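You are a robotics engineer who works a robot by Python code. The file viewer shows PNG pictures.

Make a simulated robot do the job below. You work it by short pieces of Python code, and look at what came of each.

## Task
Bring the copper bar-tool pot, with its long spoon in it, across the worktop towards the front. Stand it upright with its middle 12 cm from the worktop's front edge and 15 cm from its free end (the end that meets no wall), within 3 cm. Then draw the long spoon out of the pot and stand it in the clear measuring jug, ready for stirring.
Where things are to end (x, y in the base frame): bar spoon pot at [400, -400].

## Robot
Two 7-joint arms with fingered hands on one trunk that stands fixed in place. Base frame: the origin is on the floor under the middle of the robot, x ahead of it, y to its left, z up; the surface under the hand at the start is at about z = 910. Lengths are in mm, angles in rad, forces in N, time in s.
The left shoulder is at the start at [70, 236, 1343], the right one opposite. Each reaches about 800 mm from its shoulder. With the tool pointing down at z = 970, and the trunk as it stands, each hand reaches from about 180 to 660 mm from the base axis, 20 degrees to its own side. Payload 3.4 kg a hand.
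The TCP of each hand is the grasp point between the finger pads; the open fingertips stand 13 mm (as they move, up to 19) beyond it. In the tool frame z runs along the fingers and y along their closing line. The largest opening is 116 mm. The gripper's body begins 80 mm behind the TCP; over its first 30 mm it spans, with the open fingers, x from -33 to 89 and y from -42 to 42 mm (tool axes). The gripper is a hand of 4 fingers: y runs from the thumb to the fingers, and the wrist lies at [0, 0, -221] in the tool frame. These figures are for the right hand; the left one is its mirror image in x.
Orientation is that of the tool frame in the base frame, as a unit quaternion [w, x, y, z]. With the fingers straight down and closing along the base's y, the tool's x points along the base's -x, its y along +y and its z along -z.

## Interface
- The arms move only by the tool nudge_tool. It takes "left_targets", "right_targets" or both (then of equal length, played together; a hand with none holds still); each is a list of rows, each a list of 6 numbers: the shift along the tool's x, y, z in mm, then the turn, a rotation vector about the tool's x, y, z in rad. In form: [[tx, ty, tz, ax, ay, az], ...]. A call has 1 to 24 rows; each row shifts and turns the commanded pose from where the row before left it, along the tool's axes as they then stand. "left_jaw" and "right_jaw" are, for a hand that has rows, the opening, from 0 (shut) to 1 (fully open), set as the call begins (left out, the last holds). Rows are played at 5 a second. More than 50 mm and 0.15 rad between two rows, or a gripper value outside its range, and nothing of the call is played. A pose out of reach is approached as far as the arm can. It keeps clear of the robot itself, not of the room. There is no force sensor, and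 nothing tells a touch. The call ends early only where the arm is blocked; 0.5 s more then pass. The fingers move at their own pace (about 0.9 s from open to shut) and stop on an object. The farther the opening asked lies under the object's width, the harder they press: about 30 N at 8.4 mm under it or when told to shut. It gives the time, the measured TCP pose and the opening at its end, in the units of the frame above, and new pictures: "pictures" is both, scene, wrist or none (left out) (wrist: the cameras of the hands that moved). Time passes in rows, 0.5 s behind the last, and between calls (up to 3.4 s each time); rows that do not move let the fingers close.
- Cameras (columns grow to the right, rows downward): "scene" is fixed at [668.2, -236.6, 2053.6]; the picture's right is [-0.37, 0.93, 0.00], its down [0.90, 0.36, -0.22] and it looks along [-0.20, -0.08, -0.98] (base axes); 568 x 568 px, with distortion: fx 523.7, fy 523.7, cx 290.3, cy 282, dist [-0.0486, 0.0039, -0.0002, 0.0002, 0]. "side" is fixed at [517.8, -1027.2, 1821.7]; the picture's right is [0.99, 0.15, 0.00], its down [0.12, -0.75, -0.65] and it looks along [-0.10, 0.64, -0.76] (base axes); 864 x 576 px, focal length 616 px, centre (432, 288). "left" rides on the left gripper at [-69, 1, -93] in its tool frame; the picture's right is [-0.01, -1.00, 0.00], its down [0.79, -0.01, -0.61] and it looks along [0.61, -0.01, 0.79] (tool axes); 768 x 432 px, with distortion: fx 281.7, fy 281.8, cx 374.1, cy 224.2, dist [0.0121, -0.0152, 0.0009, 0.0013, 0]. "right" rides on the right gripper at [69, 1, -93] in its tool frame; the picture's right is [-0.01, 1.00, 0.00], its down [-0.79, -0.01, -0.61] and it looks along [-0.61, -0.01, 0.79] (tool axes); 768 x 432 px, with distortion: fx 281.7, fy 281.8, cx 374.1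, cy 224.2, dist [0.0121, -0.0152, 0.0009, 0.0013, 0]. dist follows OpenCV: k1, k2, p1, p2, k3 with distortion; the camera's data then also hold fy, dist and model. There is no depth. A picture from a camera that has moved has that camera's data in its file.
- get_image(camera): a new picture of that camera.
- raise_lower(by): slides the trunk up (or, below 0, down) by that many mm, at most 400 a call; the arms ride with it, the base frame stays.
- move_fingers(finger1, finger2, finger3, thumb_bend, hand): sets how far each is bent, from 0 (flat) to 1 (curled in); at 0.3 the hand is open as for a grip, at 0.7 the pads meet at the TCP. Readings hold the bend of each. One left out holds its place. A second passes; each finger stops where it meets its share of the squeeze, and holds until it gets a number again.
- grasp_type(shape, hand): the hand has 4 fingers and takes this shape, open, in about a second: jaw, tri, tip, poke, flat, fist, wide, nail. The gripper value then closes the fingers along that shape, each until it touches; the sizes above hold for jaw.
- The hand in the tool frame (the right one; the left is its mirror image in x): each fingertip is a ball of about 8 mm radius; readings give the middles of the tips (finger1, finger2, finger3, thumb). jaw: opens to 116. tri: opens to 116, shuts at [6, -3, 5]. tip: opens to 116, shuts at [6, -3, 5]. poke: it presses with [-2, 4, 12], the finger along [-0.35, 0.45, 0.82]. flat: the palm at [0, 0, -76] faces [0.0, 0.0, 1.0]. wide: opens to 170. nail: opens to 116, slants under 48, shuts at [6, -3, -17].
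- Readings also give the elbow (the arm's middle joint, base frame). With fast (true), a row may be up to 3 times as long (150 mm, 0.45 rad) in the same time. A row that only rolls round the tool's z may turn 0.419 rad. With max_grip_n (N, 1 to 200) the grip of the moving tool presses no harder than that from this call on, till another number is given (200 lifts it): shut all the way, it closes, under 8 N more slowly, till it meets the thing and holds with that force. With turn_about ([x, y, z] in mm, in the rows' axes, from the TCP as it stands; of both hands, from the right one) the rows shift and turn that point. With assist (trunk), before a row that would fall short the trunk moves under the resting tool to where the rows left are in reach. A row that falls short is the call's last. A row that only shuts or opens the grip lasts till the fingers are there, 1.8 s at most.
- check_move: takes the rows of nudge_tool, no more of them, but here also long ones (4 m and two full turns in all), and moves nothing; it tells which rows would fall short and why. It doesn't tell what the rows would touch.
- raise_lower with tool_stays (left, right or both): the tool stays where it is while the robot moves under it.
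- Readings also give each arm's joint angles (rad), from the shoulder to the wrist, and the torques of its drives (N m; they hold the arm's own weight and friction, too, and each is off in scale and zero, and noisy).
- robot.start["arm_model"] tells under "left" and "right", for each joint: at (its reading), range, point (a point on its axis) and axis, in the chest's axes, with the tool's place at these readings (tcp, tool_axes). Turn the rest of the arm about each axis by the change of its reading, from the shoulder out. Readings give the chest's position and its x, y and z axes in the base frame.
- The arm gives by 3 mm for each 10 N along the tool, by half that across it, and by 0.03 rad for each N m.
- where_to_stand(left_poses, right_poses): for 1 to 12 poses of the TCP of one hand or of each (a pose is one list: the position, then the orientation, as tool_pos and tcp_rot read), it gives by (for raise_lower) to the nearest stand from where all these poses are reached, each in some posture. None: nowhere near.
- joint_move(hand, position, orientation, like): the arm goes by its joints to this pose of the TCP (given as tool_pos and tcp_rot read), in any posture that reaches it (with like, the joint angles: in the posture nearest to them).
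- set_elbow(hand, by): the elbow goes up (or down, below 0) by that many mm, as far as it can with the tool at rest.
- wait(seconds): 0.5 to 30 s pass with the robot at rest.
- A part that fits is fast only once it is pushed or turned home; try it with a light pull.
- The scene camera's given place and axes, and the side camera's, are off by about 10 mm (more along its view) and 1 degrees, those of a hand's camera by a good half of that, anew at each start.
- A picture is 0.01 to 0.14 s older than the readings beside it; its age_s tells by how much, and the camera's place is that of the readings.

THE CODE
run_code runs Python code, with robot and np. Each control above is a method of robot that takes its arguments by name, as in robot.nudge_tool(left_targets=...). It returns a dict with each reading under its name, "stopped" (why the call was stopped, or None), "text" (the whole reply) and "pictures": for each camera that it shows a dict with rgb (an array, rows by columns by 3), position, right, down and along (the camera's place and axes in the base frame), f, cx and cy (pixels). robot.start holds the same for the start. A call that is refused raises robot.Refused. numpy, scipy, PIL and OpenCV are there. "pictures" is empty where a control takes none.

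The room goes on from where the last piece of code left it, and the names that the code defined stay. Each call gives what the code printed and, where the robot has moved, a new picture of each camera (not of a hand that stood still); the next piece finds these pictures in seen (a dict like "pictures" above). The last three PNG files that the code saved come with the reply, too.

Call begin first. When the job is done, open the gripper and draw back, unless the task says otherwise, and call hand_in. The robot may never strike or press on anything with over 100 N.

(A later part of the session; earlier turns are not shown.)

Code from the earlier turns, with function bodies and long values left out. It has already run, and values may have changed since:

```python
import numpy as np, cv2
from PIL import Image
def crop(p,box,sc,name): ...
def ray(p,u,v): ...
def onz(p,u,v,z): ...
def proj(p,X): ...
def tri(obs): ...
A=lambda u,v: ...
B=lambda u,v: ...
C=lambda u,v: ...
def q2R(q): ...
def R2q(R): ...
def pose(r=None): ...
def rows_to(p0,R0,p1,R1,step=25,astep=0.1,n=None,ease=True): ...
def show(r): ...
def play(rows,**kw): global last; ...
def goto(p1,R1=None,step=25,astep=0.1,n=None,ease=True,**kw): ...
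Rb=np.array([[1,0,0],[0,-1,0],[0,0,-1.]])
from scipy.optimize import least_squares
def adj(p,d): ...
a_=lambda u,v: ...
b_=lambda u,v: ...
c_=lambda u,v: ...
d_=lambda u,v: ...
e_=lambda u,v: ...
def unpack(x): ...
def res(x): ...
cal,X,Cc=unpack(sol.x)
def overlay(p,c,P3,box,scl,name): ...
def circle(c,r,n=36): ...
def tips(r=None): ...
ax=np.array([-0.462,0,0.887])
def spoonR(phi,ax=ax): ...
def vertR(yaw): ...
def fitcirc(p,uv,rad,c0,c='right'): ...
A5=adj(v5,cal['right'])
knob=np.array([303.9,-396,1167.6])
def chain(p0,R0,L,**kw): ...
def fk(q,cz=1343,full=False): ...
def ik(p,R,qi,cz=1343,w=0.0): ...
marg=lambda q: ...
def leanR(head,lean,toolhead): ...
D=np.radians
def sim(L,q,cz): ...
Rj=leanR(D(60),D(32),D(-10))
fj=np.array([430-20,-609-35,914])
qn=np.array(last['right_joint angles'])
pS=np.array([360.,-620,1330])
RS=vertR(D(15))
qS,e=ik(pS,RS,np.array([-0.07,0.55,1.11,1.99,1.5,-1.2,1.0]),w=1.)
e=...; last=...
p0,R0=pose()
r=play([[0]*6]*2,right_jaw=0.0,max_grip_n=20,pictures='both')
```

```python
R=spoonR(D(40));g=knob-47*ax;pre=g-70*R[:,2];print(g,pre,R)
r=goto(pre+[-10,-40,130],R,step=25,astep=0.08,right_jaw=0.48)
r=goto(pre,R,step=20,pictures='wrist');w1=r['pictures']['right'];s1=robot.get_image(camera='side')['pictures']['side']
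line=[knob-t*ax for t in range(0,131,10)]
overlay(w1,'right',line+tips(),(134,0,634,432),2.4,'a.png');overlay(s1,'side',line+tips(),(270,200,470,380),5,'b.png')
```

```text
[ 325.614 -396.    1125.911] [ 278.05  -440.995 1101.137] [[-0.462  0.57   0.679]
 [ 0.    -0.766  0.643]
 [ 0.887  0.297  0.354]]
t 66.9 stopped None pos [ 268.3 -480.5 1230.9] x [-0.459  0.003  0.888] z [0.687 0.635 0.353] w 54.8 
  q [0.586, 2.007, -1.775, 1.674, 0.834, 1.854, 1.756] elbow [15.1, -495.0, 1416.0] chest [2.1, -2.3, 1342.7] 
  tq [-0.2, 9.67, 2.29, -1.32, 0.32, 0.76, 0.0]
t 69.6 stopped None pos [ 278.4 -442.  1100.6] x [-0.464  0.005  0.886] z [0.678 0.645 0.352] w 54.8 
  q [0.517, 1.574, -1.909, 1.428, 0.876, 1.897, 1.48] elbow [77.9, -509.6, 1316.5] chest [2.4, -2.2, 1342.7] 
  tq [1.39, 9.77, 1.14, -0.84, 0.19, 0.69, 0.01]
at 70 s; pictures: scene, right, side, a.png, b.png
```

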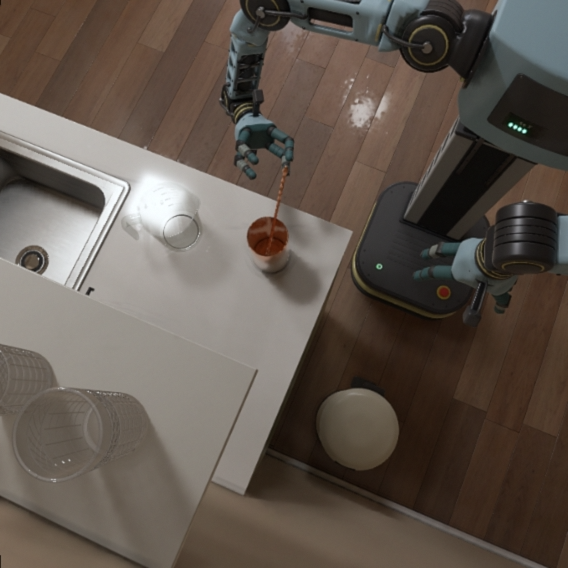

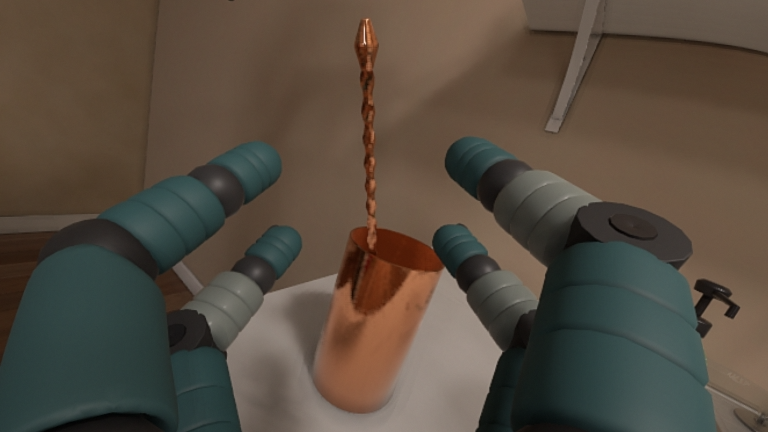

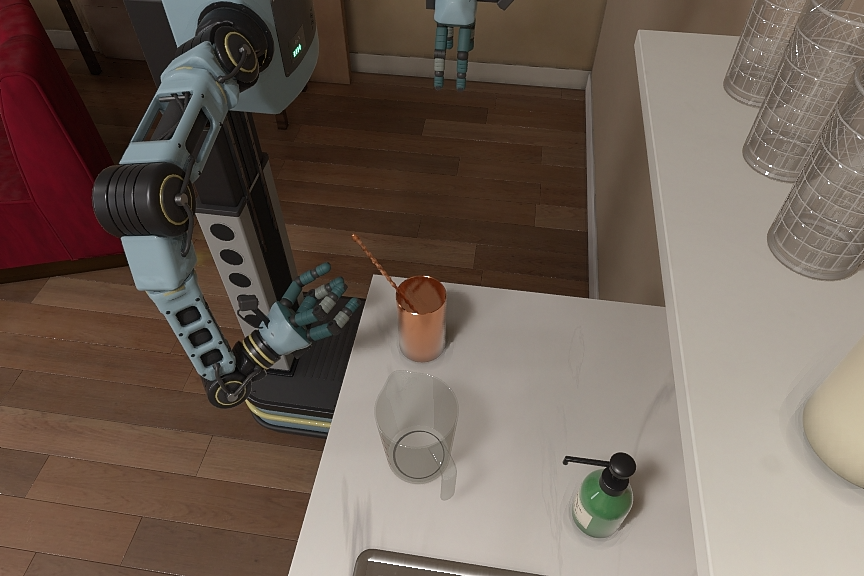

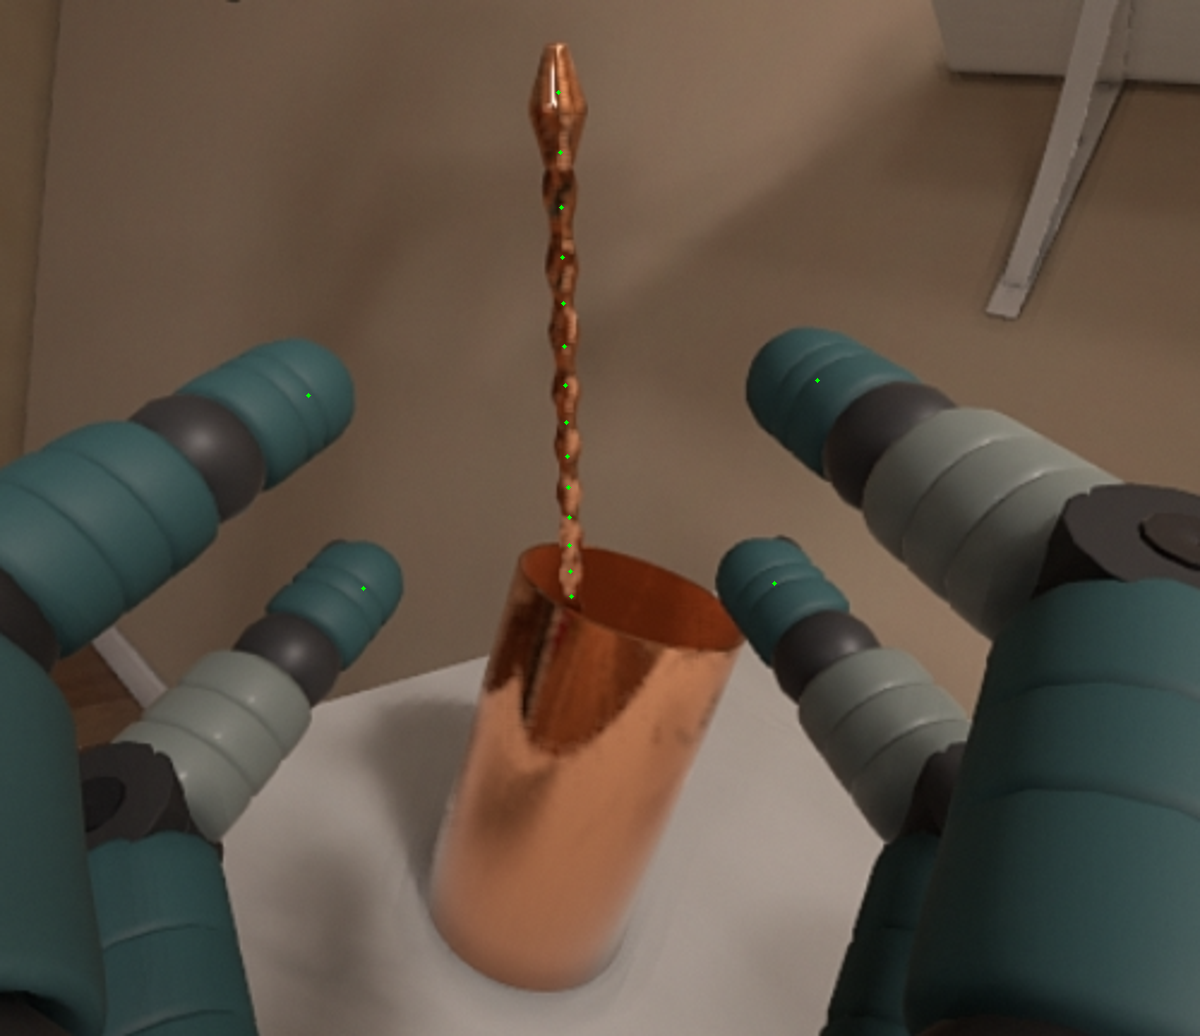

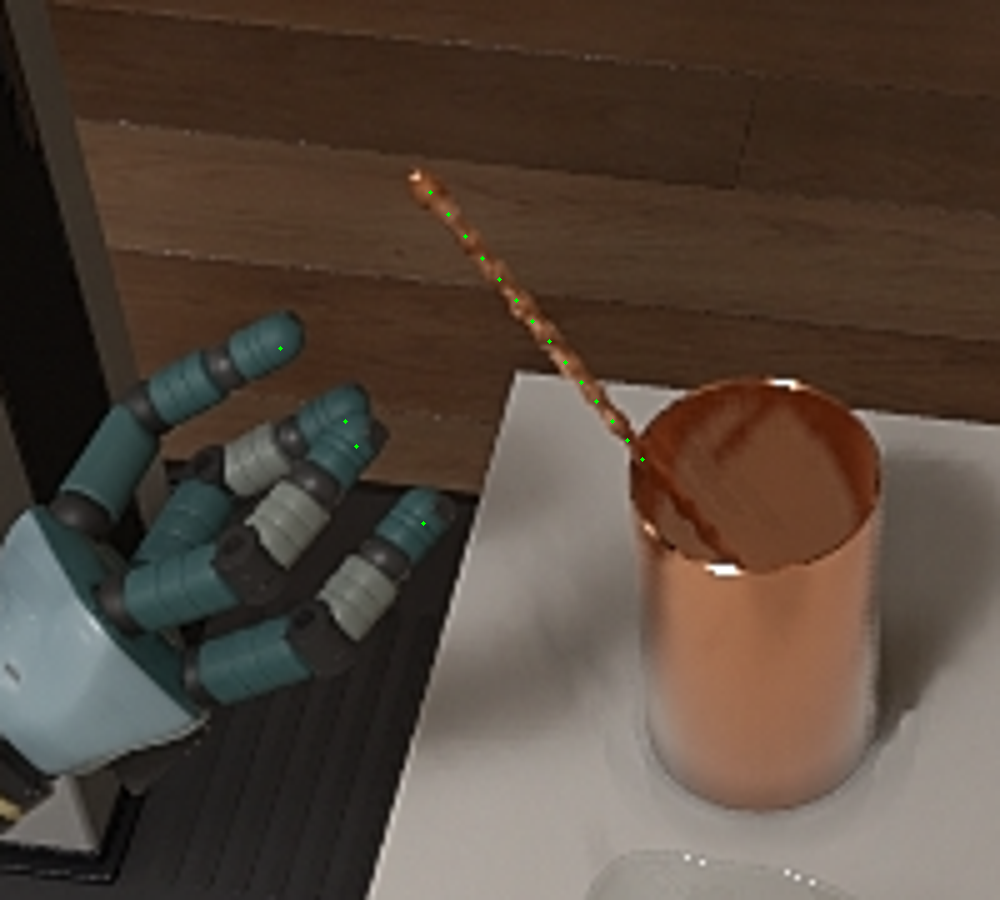

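```python
tips1=tips()
r=goto(g-35*R[:,2],R,step=10,pictures='wrist');w2=r['pictures']['right'];s2=robot.get_image(camera='side')['pictures']['side'];c2=robot.get_image(camera='scene')['pictures']['scene'];tips2=tips()
overlay(w2,'right',line+tips(),(134,0,634,432),2.4,'a.png');overlay(s2,'side',line+tips(),(300,215,420,335),8,'b.png');overlay(c2,'scene',line+tips(),(220,130,320,250),8,'c.png')
```

```text
t 71.2 stopped None pos [ 301.  -417.4 1115.4] x [-0.463 -0.002  0.886] z [0.674 0.648 0.354] w 54.8 
  q [0.557, 1.627, -1.854, 1.56, 0.845, 1.773, 1.485] elbow [71.7, -509.8, 1330.2] chest [2.4, -2.1, 1342.7] 
  tq [2.72, 10.19, 1.97, -0.02, 0.09, 0.7, 0.08]
at 71 s; pictures: scene, right, side, a.png, b.png, c.png
```

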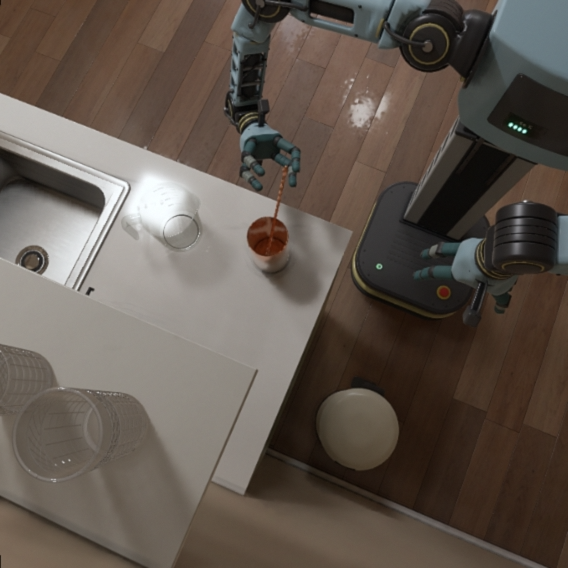

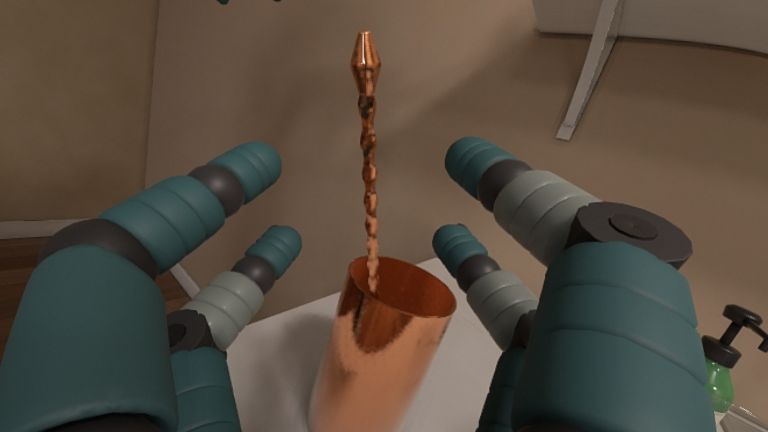

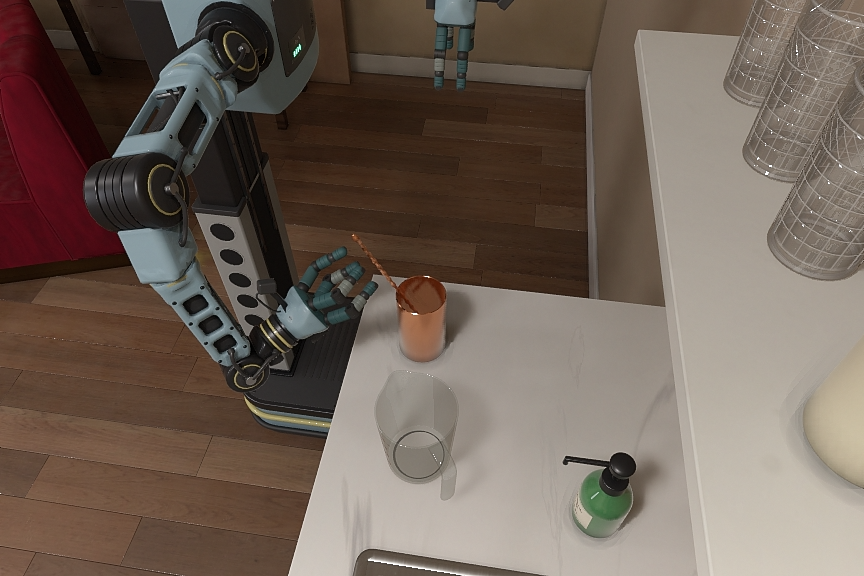

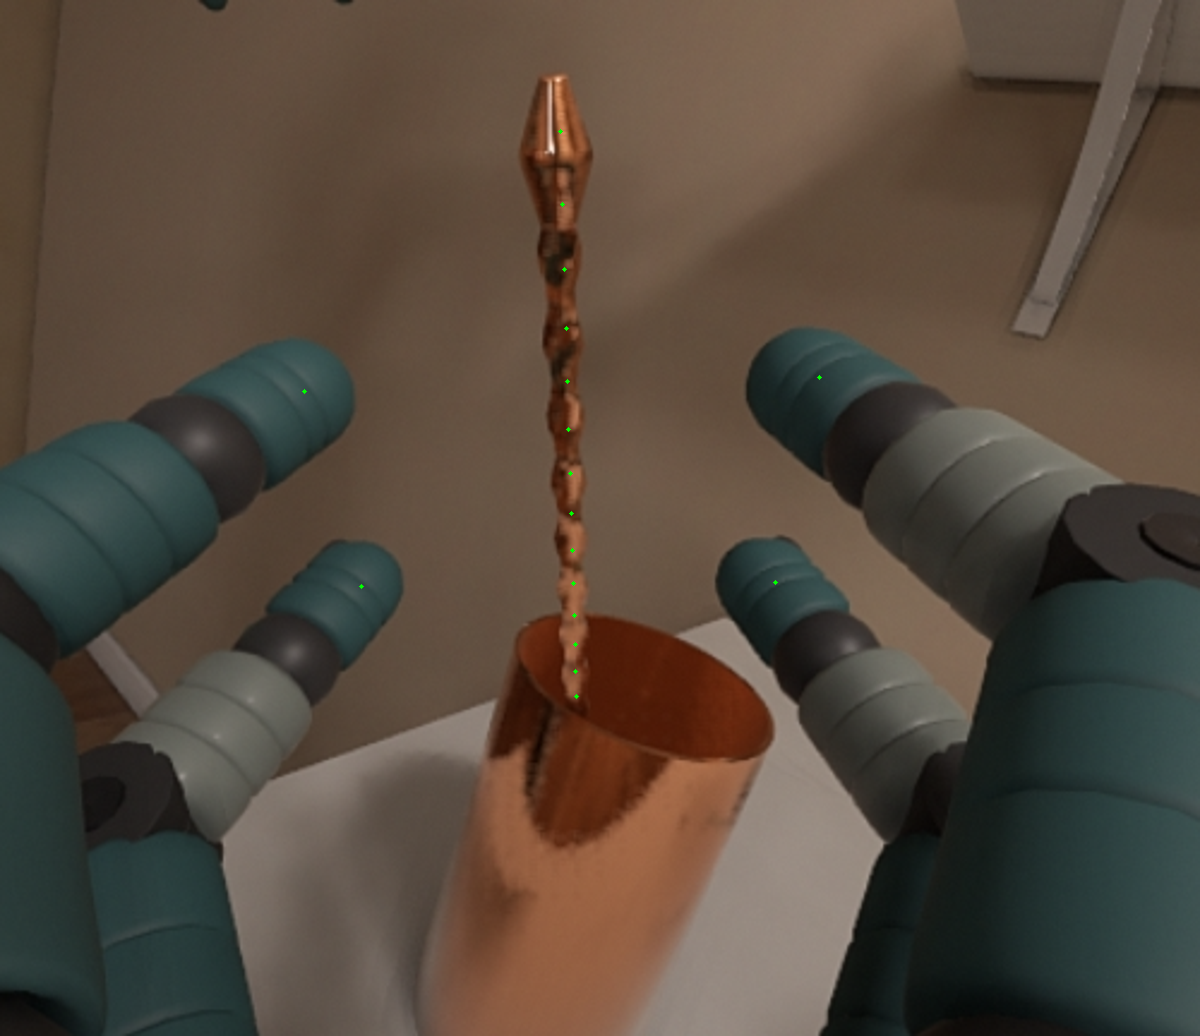

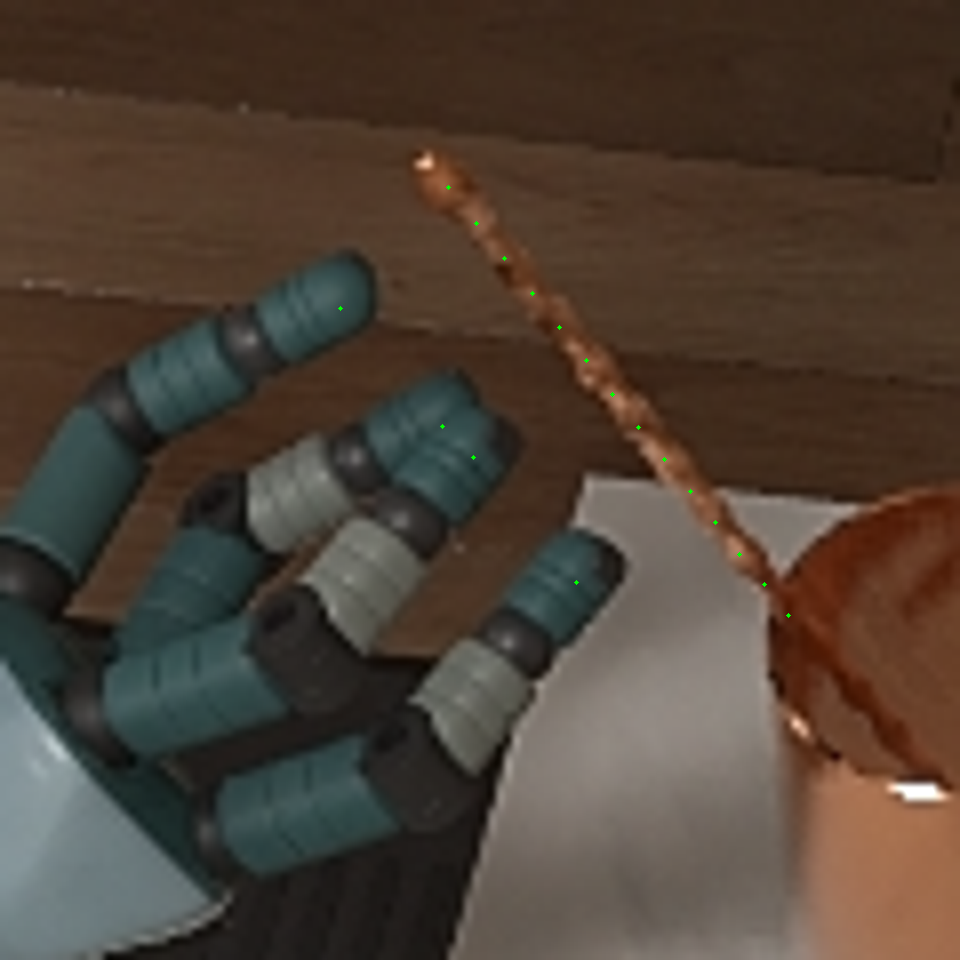

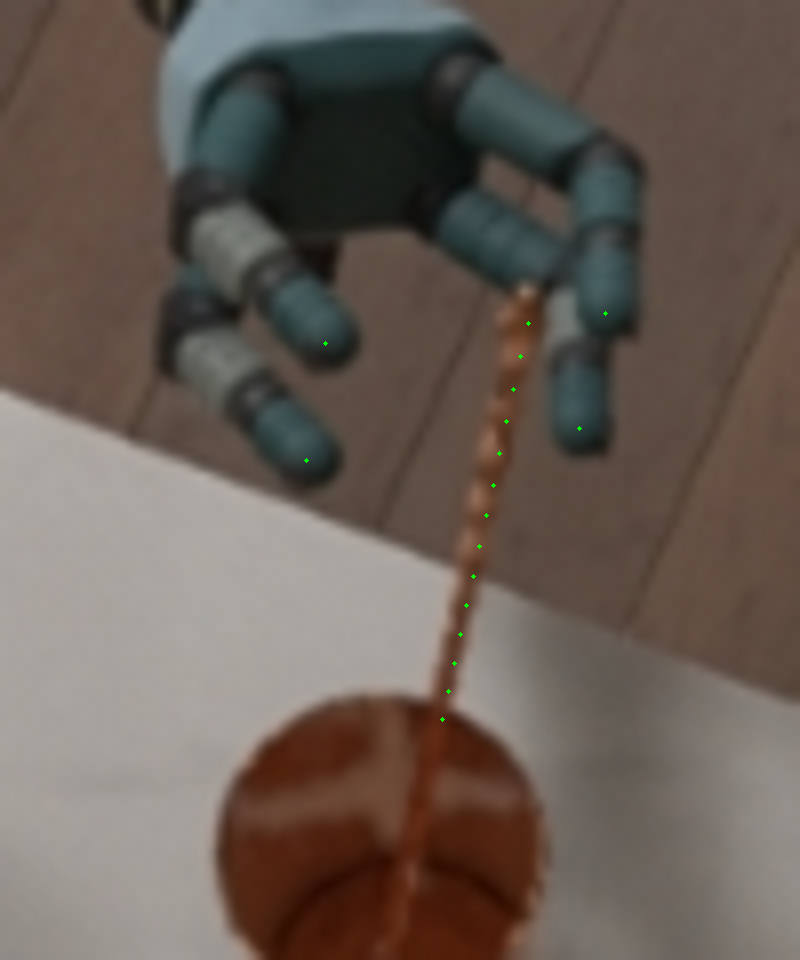

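```python
p2,R2=pose();print(last['right_fingertips'])
W2=adj(w2,cal['right']);S2=adj(s2,cal['side']);C2=adj(c2,cal['scene'])
def uvW(u,v):return np.array([134+u/2.4-.5,v/2.4-.5])
def uvS(u,v):return np.array([300+u/8-.5,215+v/8-.5])
def uvC(u,v):return np.array([220+u/8-.5,130+v/8-.5])
offS=np.array([3,-16])/8;offC=np.array([-3,-8])/8;offW=np.array([-7,2])/2.4
obs=[(W2,uvW(556,153)-offW),(W2,uvW(564,410)-offW),(W2,uvW(575,680)-offW),(S2,uvS(440,183)-offS),(S2,uvS(600,375)-offS),(S2,uvS(742,553)-offS),(C2,uvC(521,318)-offC),(C2,uvC(482,500)-offC),(C2,uvC(441,700)-offC)]
def f(x):
    a=p2+R2@np.array([50,x[0],x[1]]);b=p2+R2@np.array([-80,x[2],x[3]]);d=(a-b)/np.linalg.norm(a-b);o_=[]
    for q,uv in obs:
        o,rr=ray(q,*uv);n=np.cross(rr,d);o_.append((a-o)@n/np.linalg.norm(n))
    return o_
s=least_squares(f,[0,35,0,35]);print(s.x,s.fun)
print('model',R2.T@(knob-p2),R2.T@(knob-130*ax-p2))
k=tri([(adj(w1,cal['right']),*uvW(558,105)),(W2,*uvW(556,153)),(A5,337,265)]);print(k,R2.T@(k[0]-p2))
```

```text
[[18.4, 36.8, 5.1], [-18.9, 36.7, 4.8], [-19.1, -34.8, 4.5], [17.6, -34.8, 4.2]]
[ 0.912 31.498  1.72  32.724] [-0.356 -0.367 -0.986  0.282 -0.022  0.669 -0.456 -0.483 -0.958]
model [44.874  0.97  34.302] [-85.14    1.097  33.983]
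(array([ 303.4, -396.2, 1165.5]), [0.6, 1.0, 1.3]) [43.244  0.207 33.092]
at 71 s; pictures: none, as the robot has not moved
```

```python
gt=p2+R2@np.array([2,1.0,28.3])
r=goto(gt,R2,step=8)
r=play([[0]*6]*2,right_jaw=0.15,pictures='wrist');w3=r['pictures']['right'];s3=robot.get_image(camera='side')['pictures']['side'];c3=robot.get_image(camera='scene')['pictures']['scene']
print(R2.T@(pose()[0]-p2),r['right_fingertips'])
overlay(w3,'right',tips(),(134,0,634,432),2.4,'a.png');crop(s3,(315,215,435,335),8,'b.png');crop(c3,(220,130,320,250),8,'c.png')
```

```text
t 72.7 stopped None pos [ 319.8 -399.3 1127.1] x [-0.463 -0.002  0.886] z [0.674 0.648 0.354] w 54.8 
  q [0.583, 1.655, -1.808, 1.648, 0.84, 1.679, 1.487] elbow [66.7, -512.3, 1335.5] chest [2.5, -2.1, 1342.7] 
  tq [2.89, 9.9, 2.56, 0.32, 0.19, 0.7, 0.02]
t 74.1 stopped None pos [ 319.9 -399.2 1127.1] x [-0.465 -0.001  0.885] z [0.674 0.648 0.355] w 18.7 
  q [0.583, 1.655, -1.808, 1.648, 0.838, 1.679, 1.487] elbow [66.7, -512.3, 1335.5] chest [2.5, -2.1, 1342.7] 
  tq [2.54, 9.38, 2.14, -0.05, 0.18, 0.76, 0.03]
[ 1.576  0.518 28.681] [[18.1, 16.5, 4.3], [-18.7, 16.2, 4.0], [-18.5, -15.6, 4.0], [18.5, -16.1, 3.9]]
at 74 s; pictures: scene, right, side, a.png, b.png, c.png
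```

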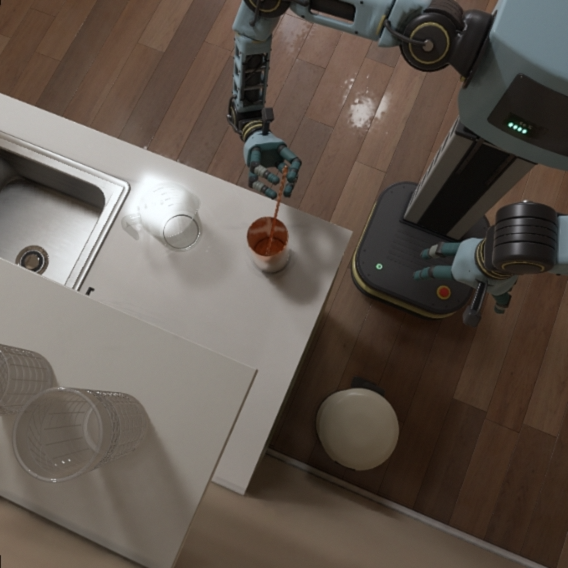

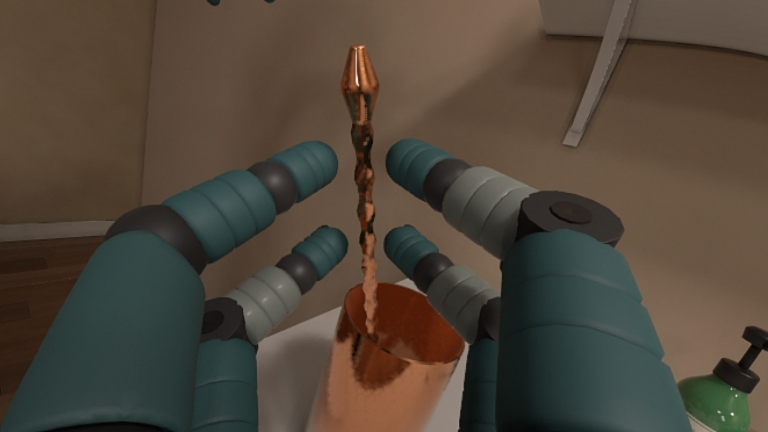

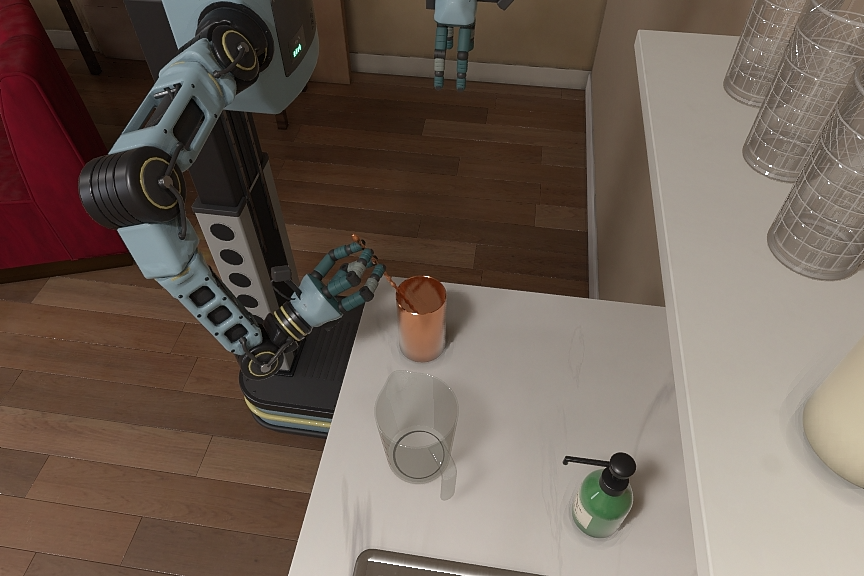

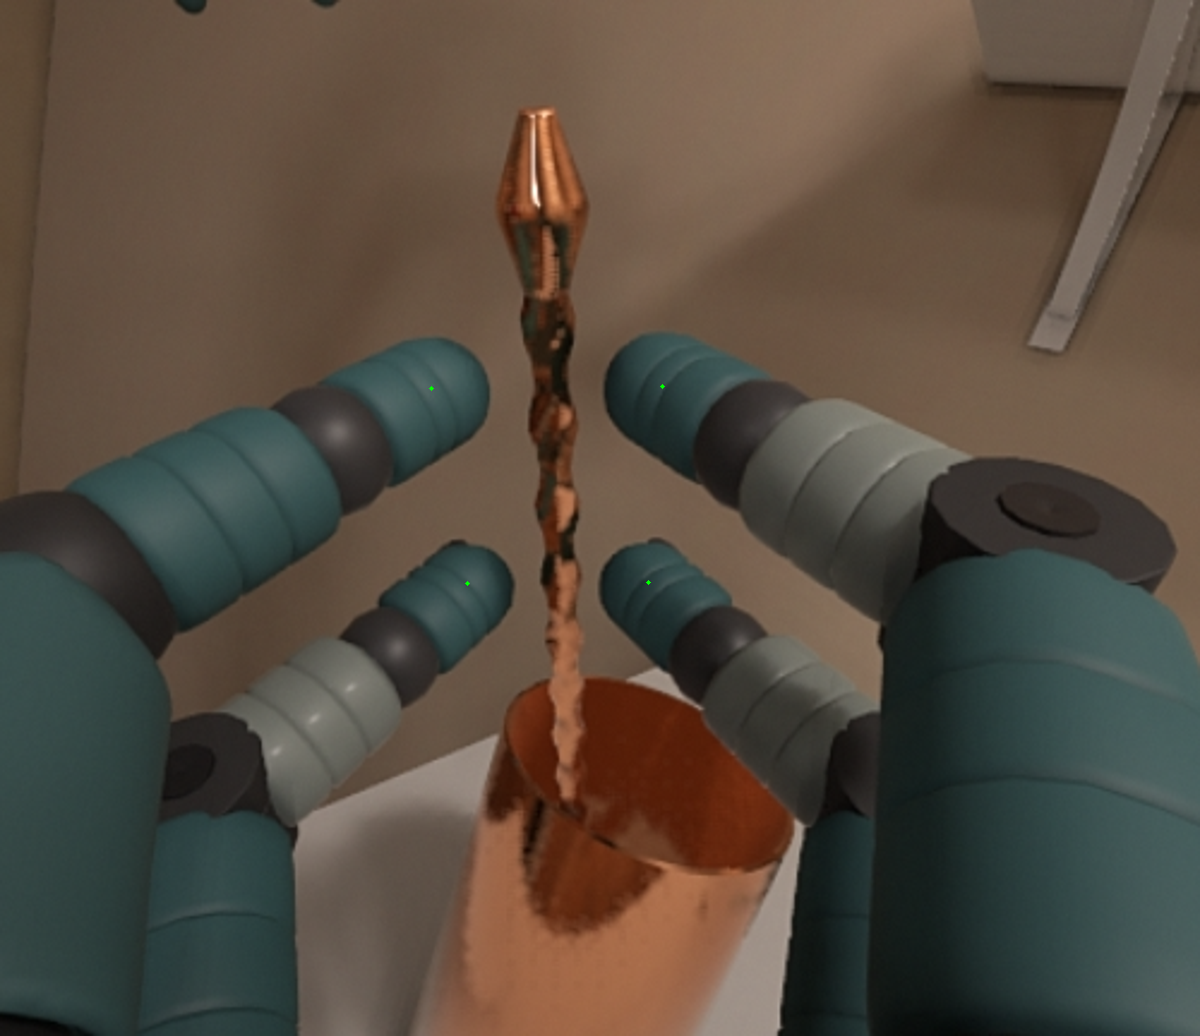

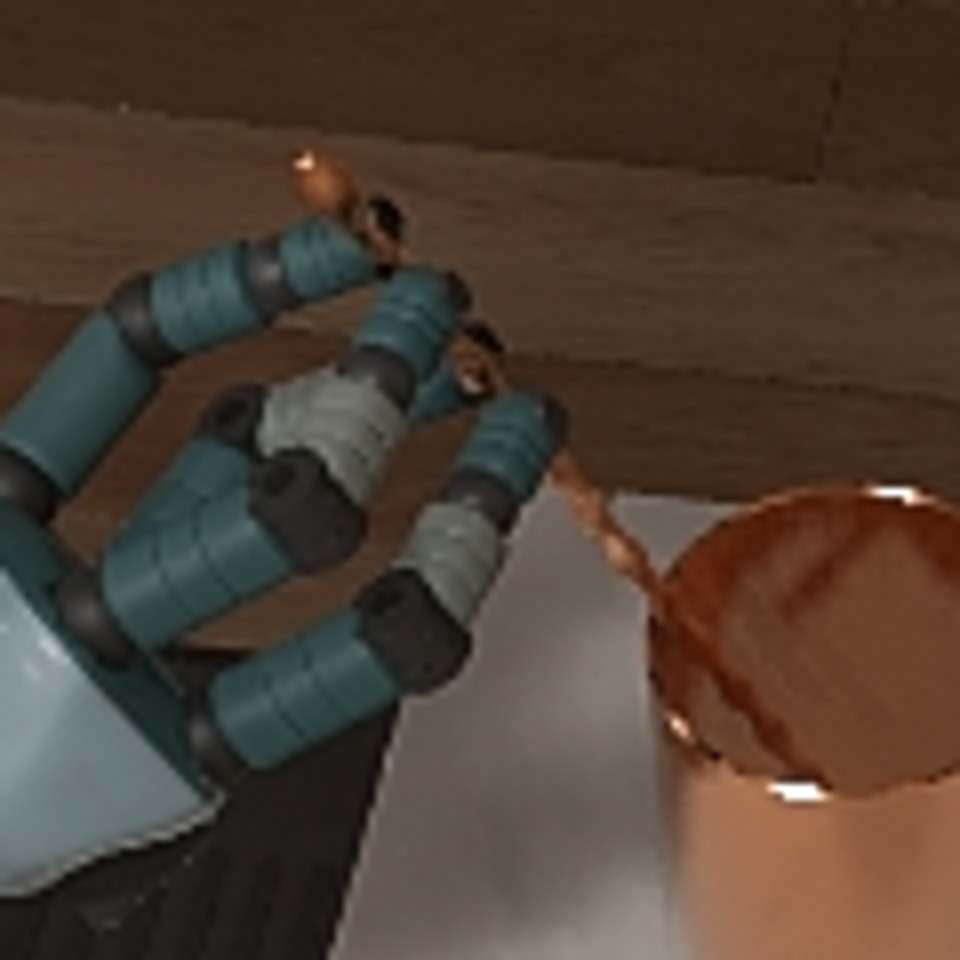

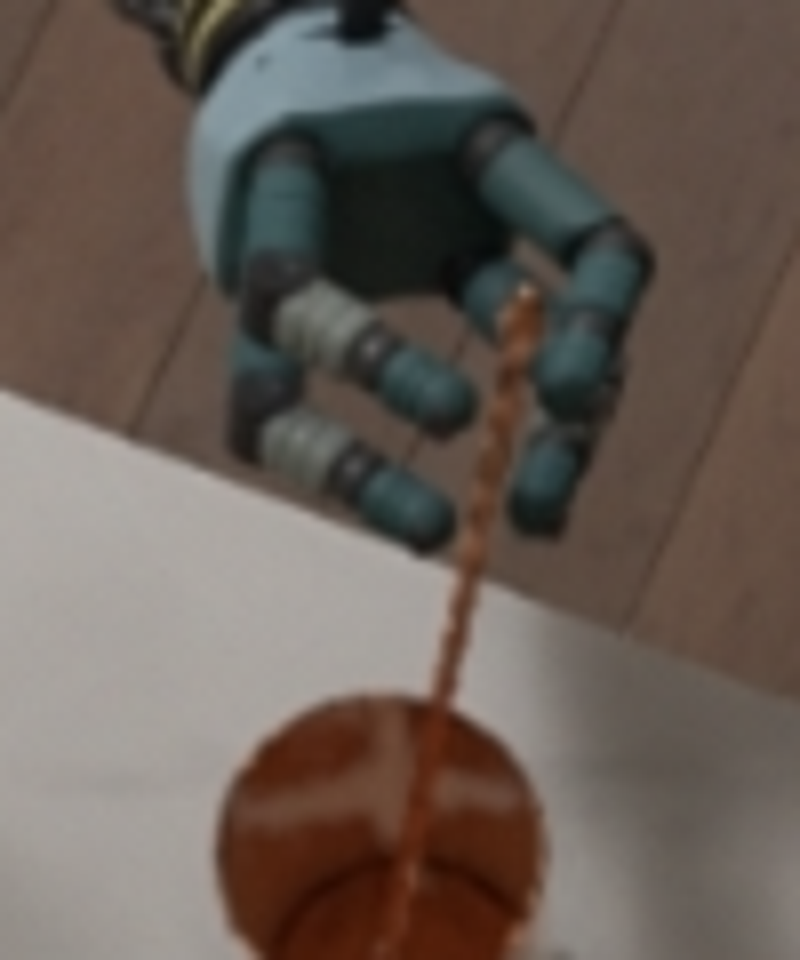

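```python
r=play([[0]*6]*3,right_jaw=0.0,max_grip_n=12,pictures='wrist');w4=r['pictures']['right'];print(r['right_fingertips'])
pG,RG=pose()
r=goto(pG+[0,0,12],RG,step=4,pictures='wrist');w5=r['pictures']['right'];print(r['right_fingertips'])
Image.fromarray(np.hstack([w4['rgb'][20:400,234:504],w5['rgb'][20:400,234:504]])).resize((1350,950),Image.BICUBIC).save('a.png')
crop(robot.get_image(camera='side')['pictures']['side'],(315,205,455,345),7,'b.png')
```

```text
t 75.5 stopped None pos [ 319.9 -399.3 1127.1] x [-0.463 -0.002  0.886] z [0.676 0.646 0.354] w 2.6 
  q [0.583, 1.656, -1.808, 1.648, 0.838, 1.679, 1.485] elbow [66.7, -512.3, 1335.5] chest [2.5, -2.2, 1342.7] 
  tq [2.48, 9.57, 2.06, 0.29, 0.14, 0.73, 0.04]
[[19.1, 7.9, 3.2], [-19.2, 7.9, 4.6], [-19.6, -8.8, 4.1], [17.8, -8.1, 4.8]]
t 76.8 stopped None pos [ 319.8 -398.2 1138. ] x [-0.46  -0.003  0.888] z [0.674 0.649 0.352] w 0.0 
  q [0.588, 1.693, -1.794, 1.686, 0.833, 1.663, 1.499] elbow [61.8, -512.6, 1345.5] chest [2.4, -2.0, 1342.7] 
  tq [2.63, 9.8, 2.57, 0.15, 0.17, 0.79, 0.1]
[[18.9, 5.6, 4.1], [-20.0, 3.4, 4.7], [-19.5, -4.1, 4.0], [17.5, -3.8, 4.1]]
at 77 s; pictures: scene, right, side, a.png, b.png
```

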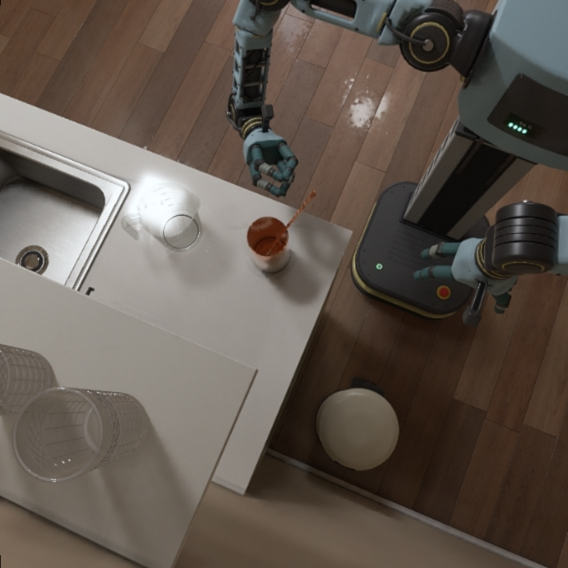

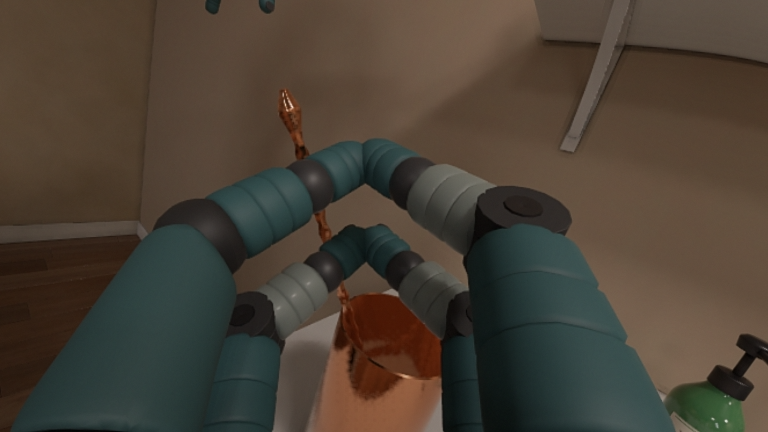

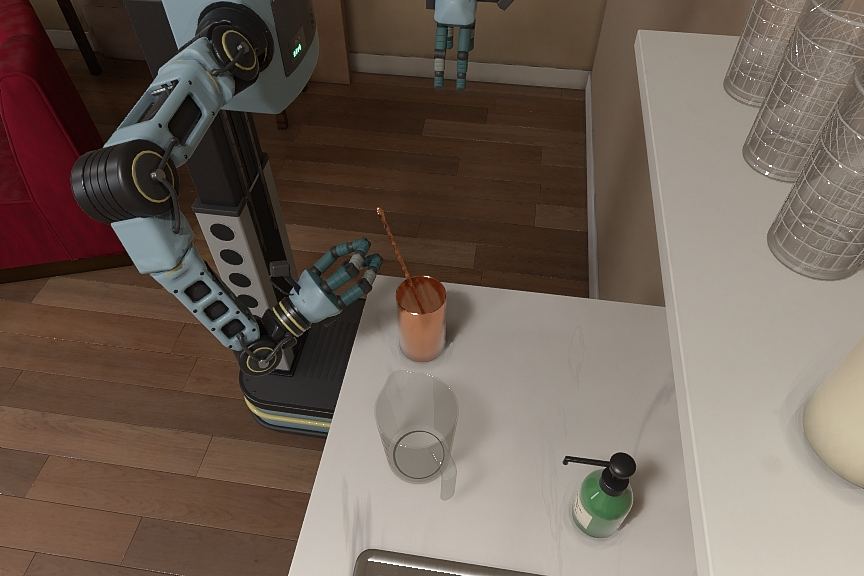

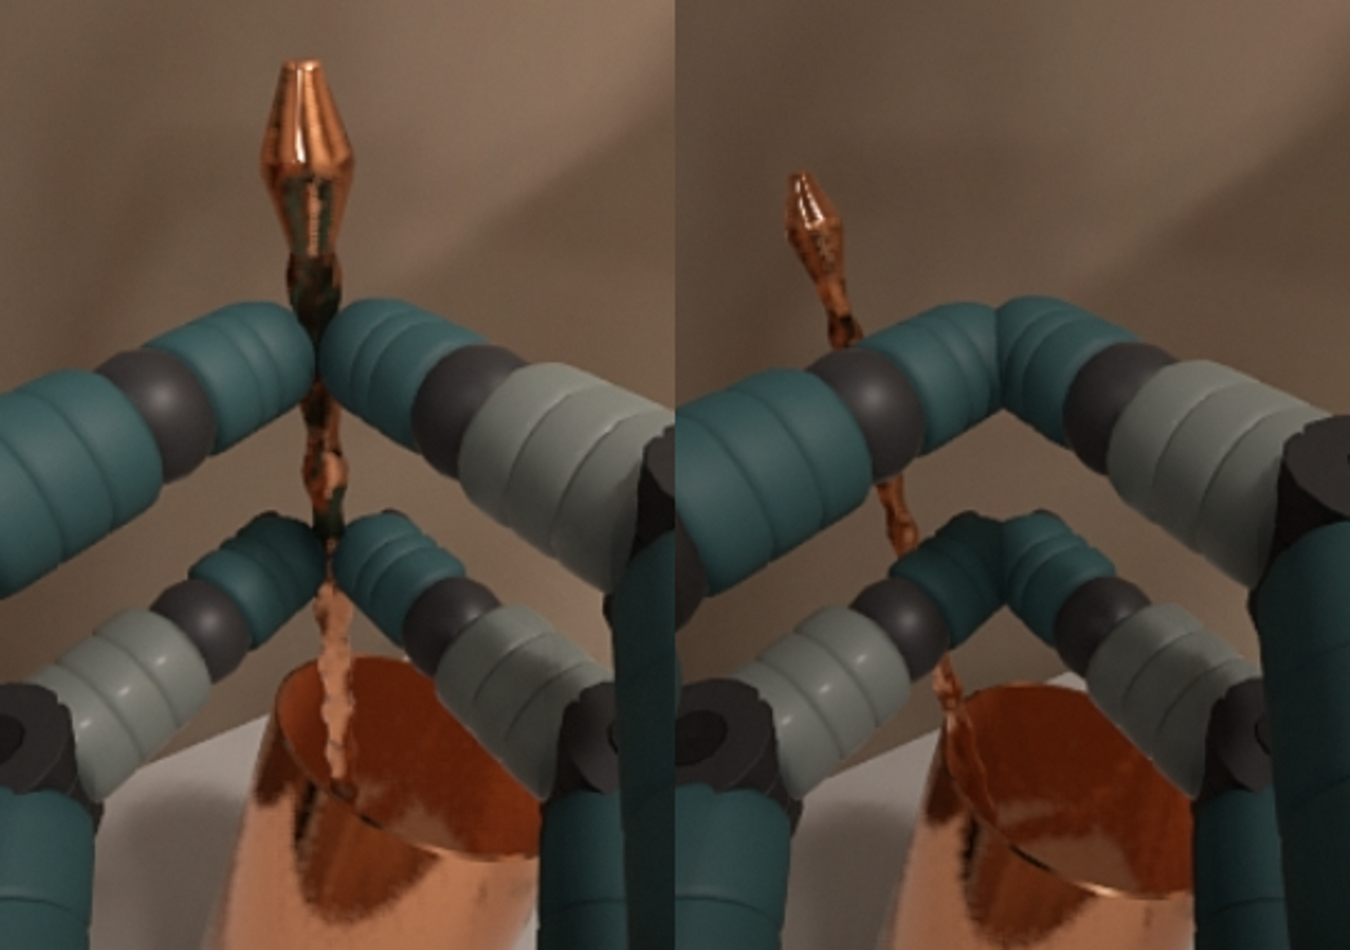

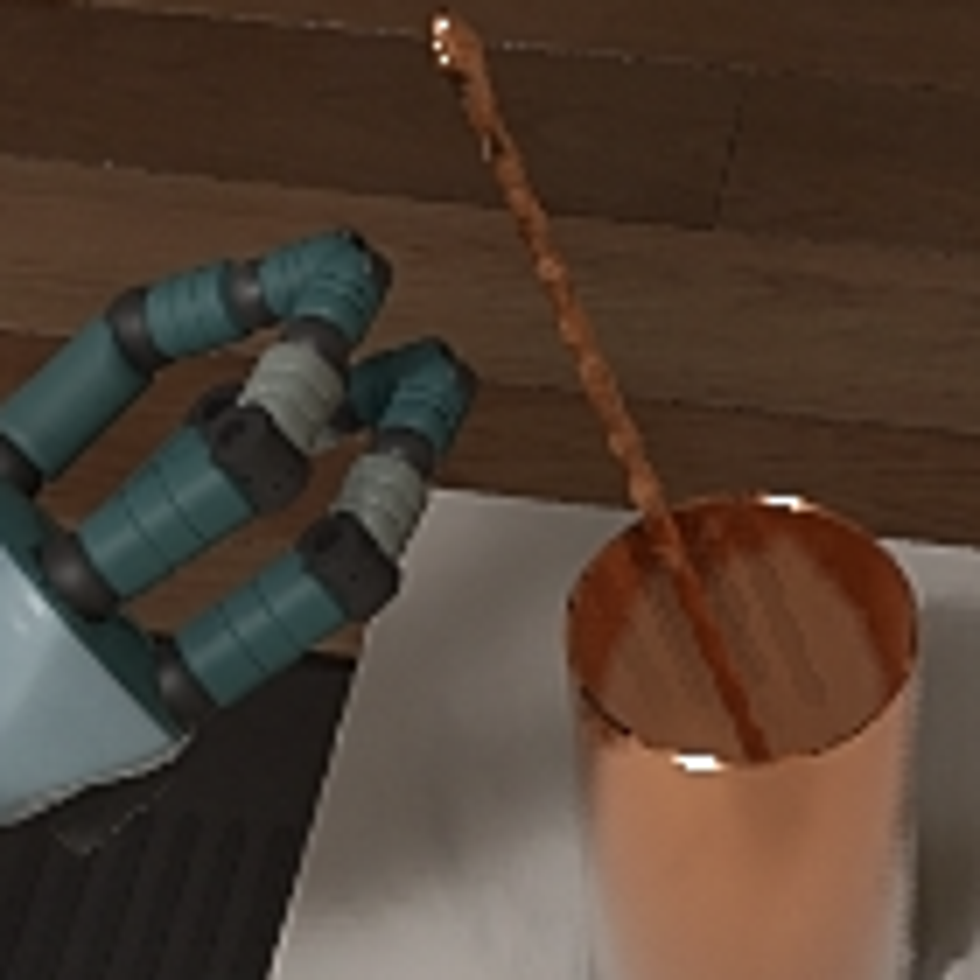

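```python
W1=adj(w1,cal['right']);W3=adj(w3,cal['right']);W4=adj(w4,cal['right']);W5=adj(w5,cal['right'])
k=tri([(W1,*uvW(558,105)),(W2,*uvW(556,153)),(W3,*uvW(543,208))]);print('knob',k,RG.T@(k[0]-pG))
k2=tri([(W1,*uvW(557,44)),(W2,*uvW(554,77)),(W3,*uvW(537,112))]);print('top',k2,RG.T@(k2[0]-pG))
for W,wd in ((W1,58),(W2,73),(W3,92)):
    d=(k[0]-W['position'])@W['along'];print(d,wd/2.4/281.7*d)
# knob widths, measured
def width(p,v0,v1,u0,u1):
    im=p['rgb'].astype(float);best=(0,0,0)
    sub=cv2.resize(im[v0:v1,u0:u1],None,fx=8,fy=8,interpolation=cv2.INTER_CUBIC)
    return sub.clip(0,255).astype(np.uint8)
Image.fromarray(np.hstack([width(w1,10,130,345,390),width(w2,10,130,345,390),width(w3,10,130,338,383),width(w4,10,130,335,380)])).save('a.png')
s6=robot.get_image(camera='side')['pictures']['side'];c6=robot.get_image(camera='scene')['pictures']['scene']
S6=adj(s6,cal['side']);C6=adj(c6,cal['scene'])
print('new knob',tri([(W5,291,111.5),(S6,315+457/7-.5,205+45/7-.5),(C6,313,195)]))
crop(c6,(235,170,335,280),8,'b.png')
```

```text
knob (array([ 305. , -395.6, 1165.5]), [0.4, 0.7, 0.5]) [40.927  0.087  5.934]
top (array([ 304.2, -391.8, 1175.7]), [0.4, 0.8, 0.3]) [50.331 -0.228 11.465]
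130.61744073035953 11.20549574364107
102.61096053224496 11.079458228100052
83.10124945552175 11.308299239598867
new knob (array([ 328.7, -331.3, 1164.2]), [2.4, 2.5, 0.3])
at 77 s; pictures: a.png, b.png
```

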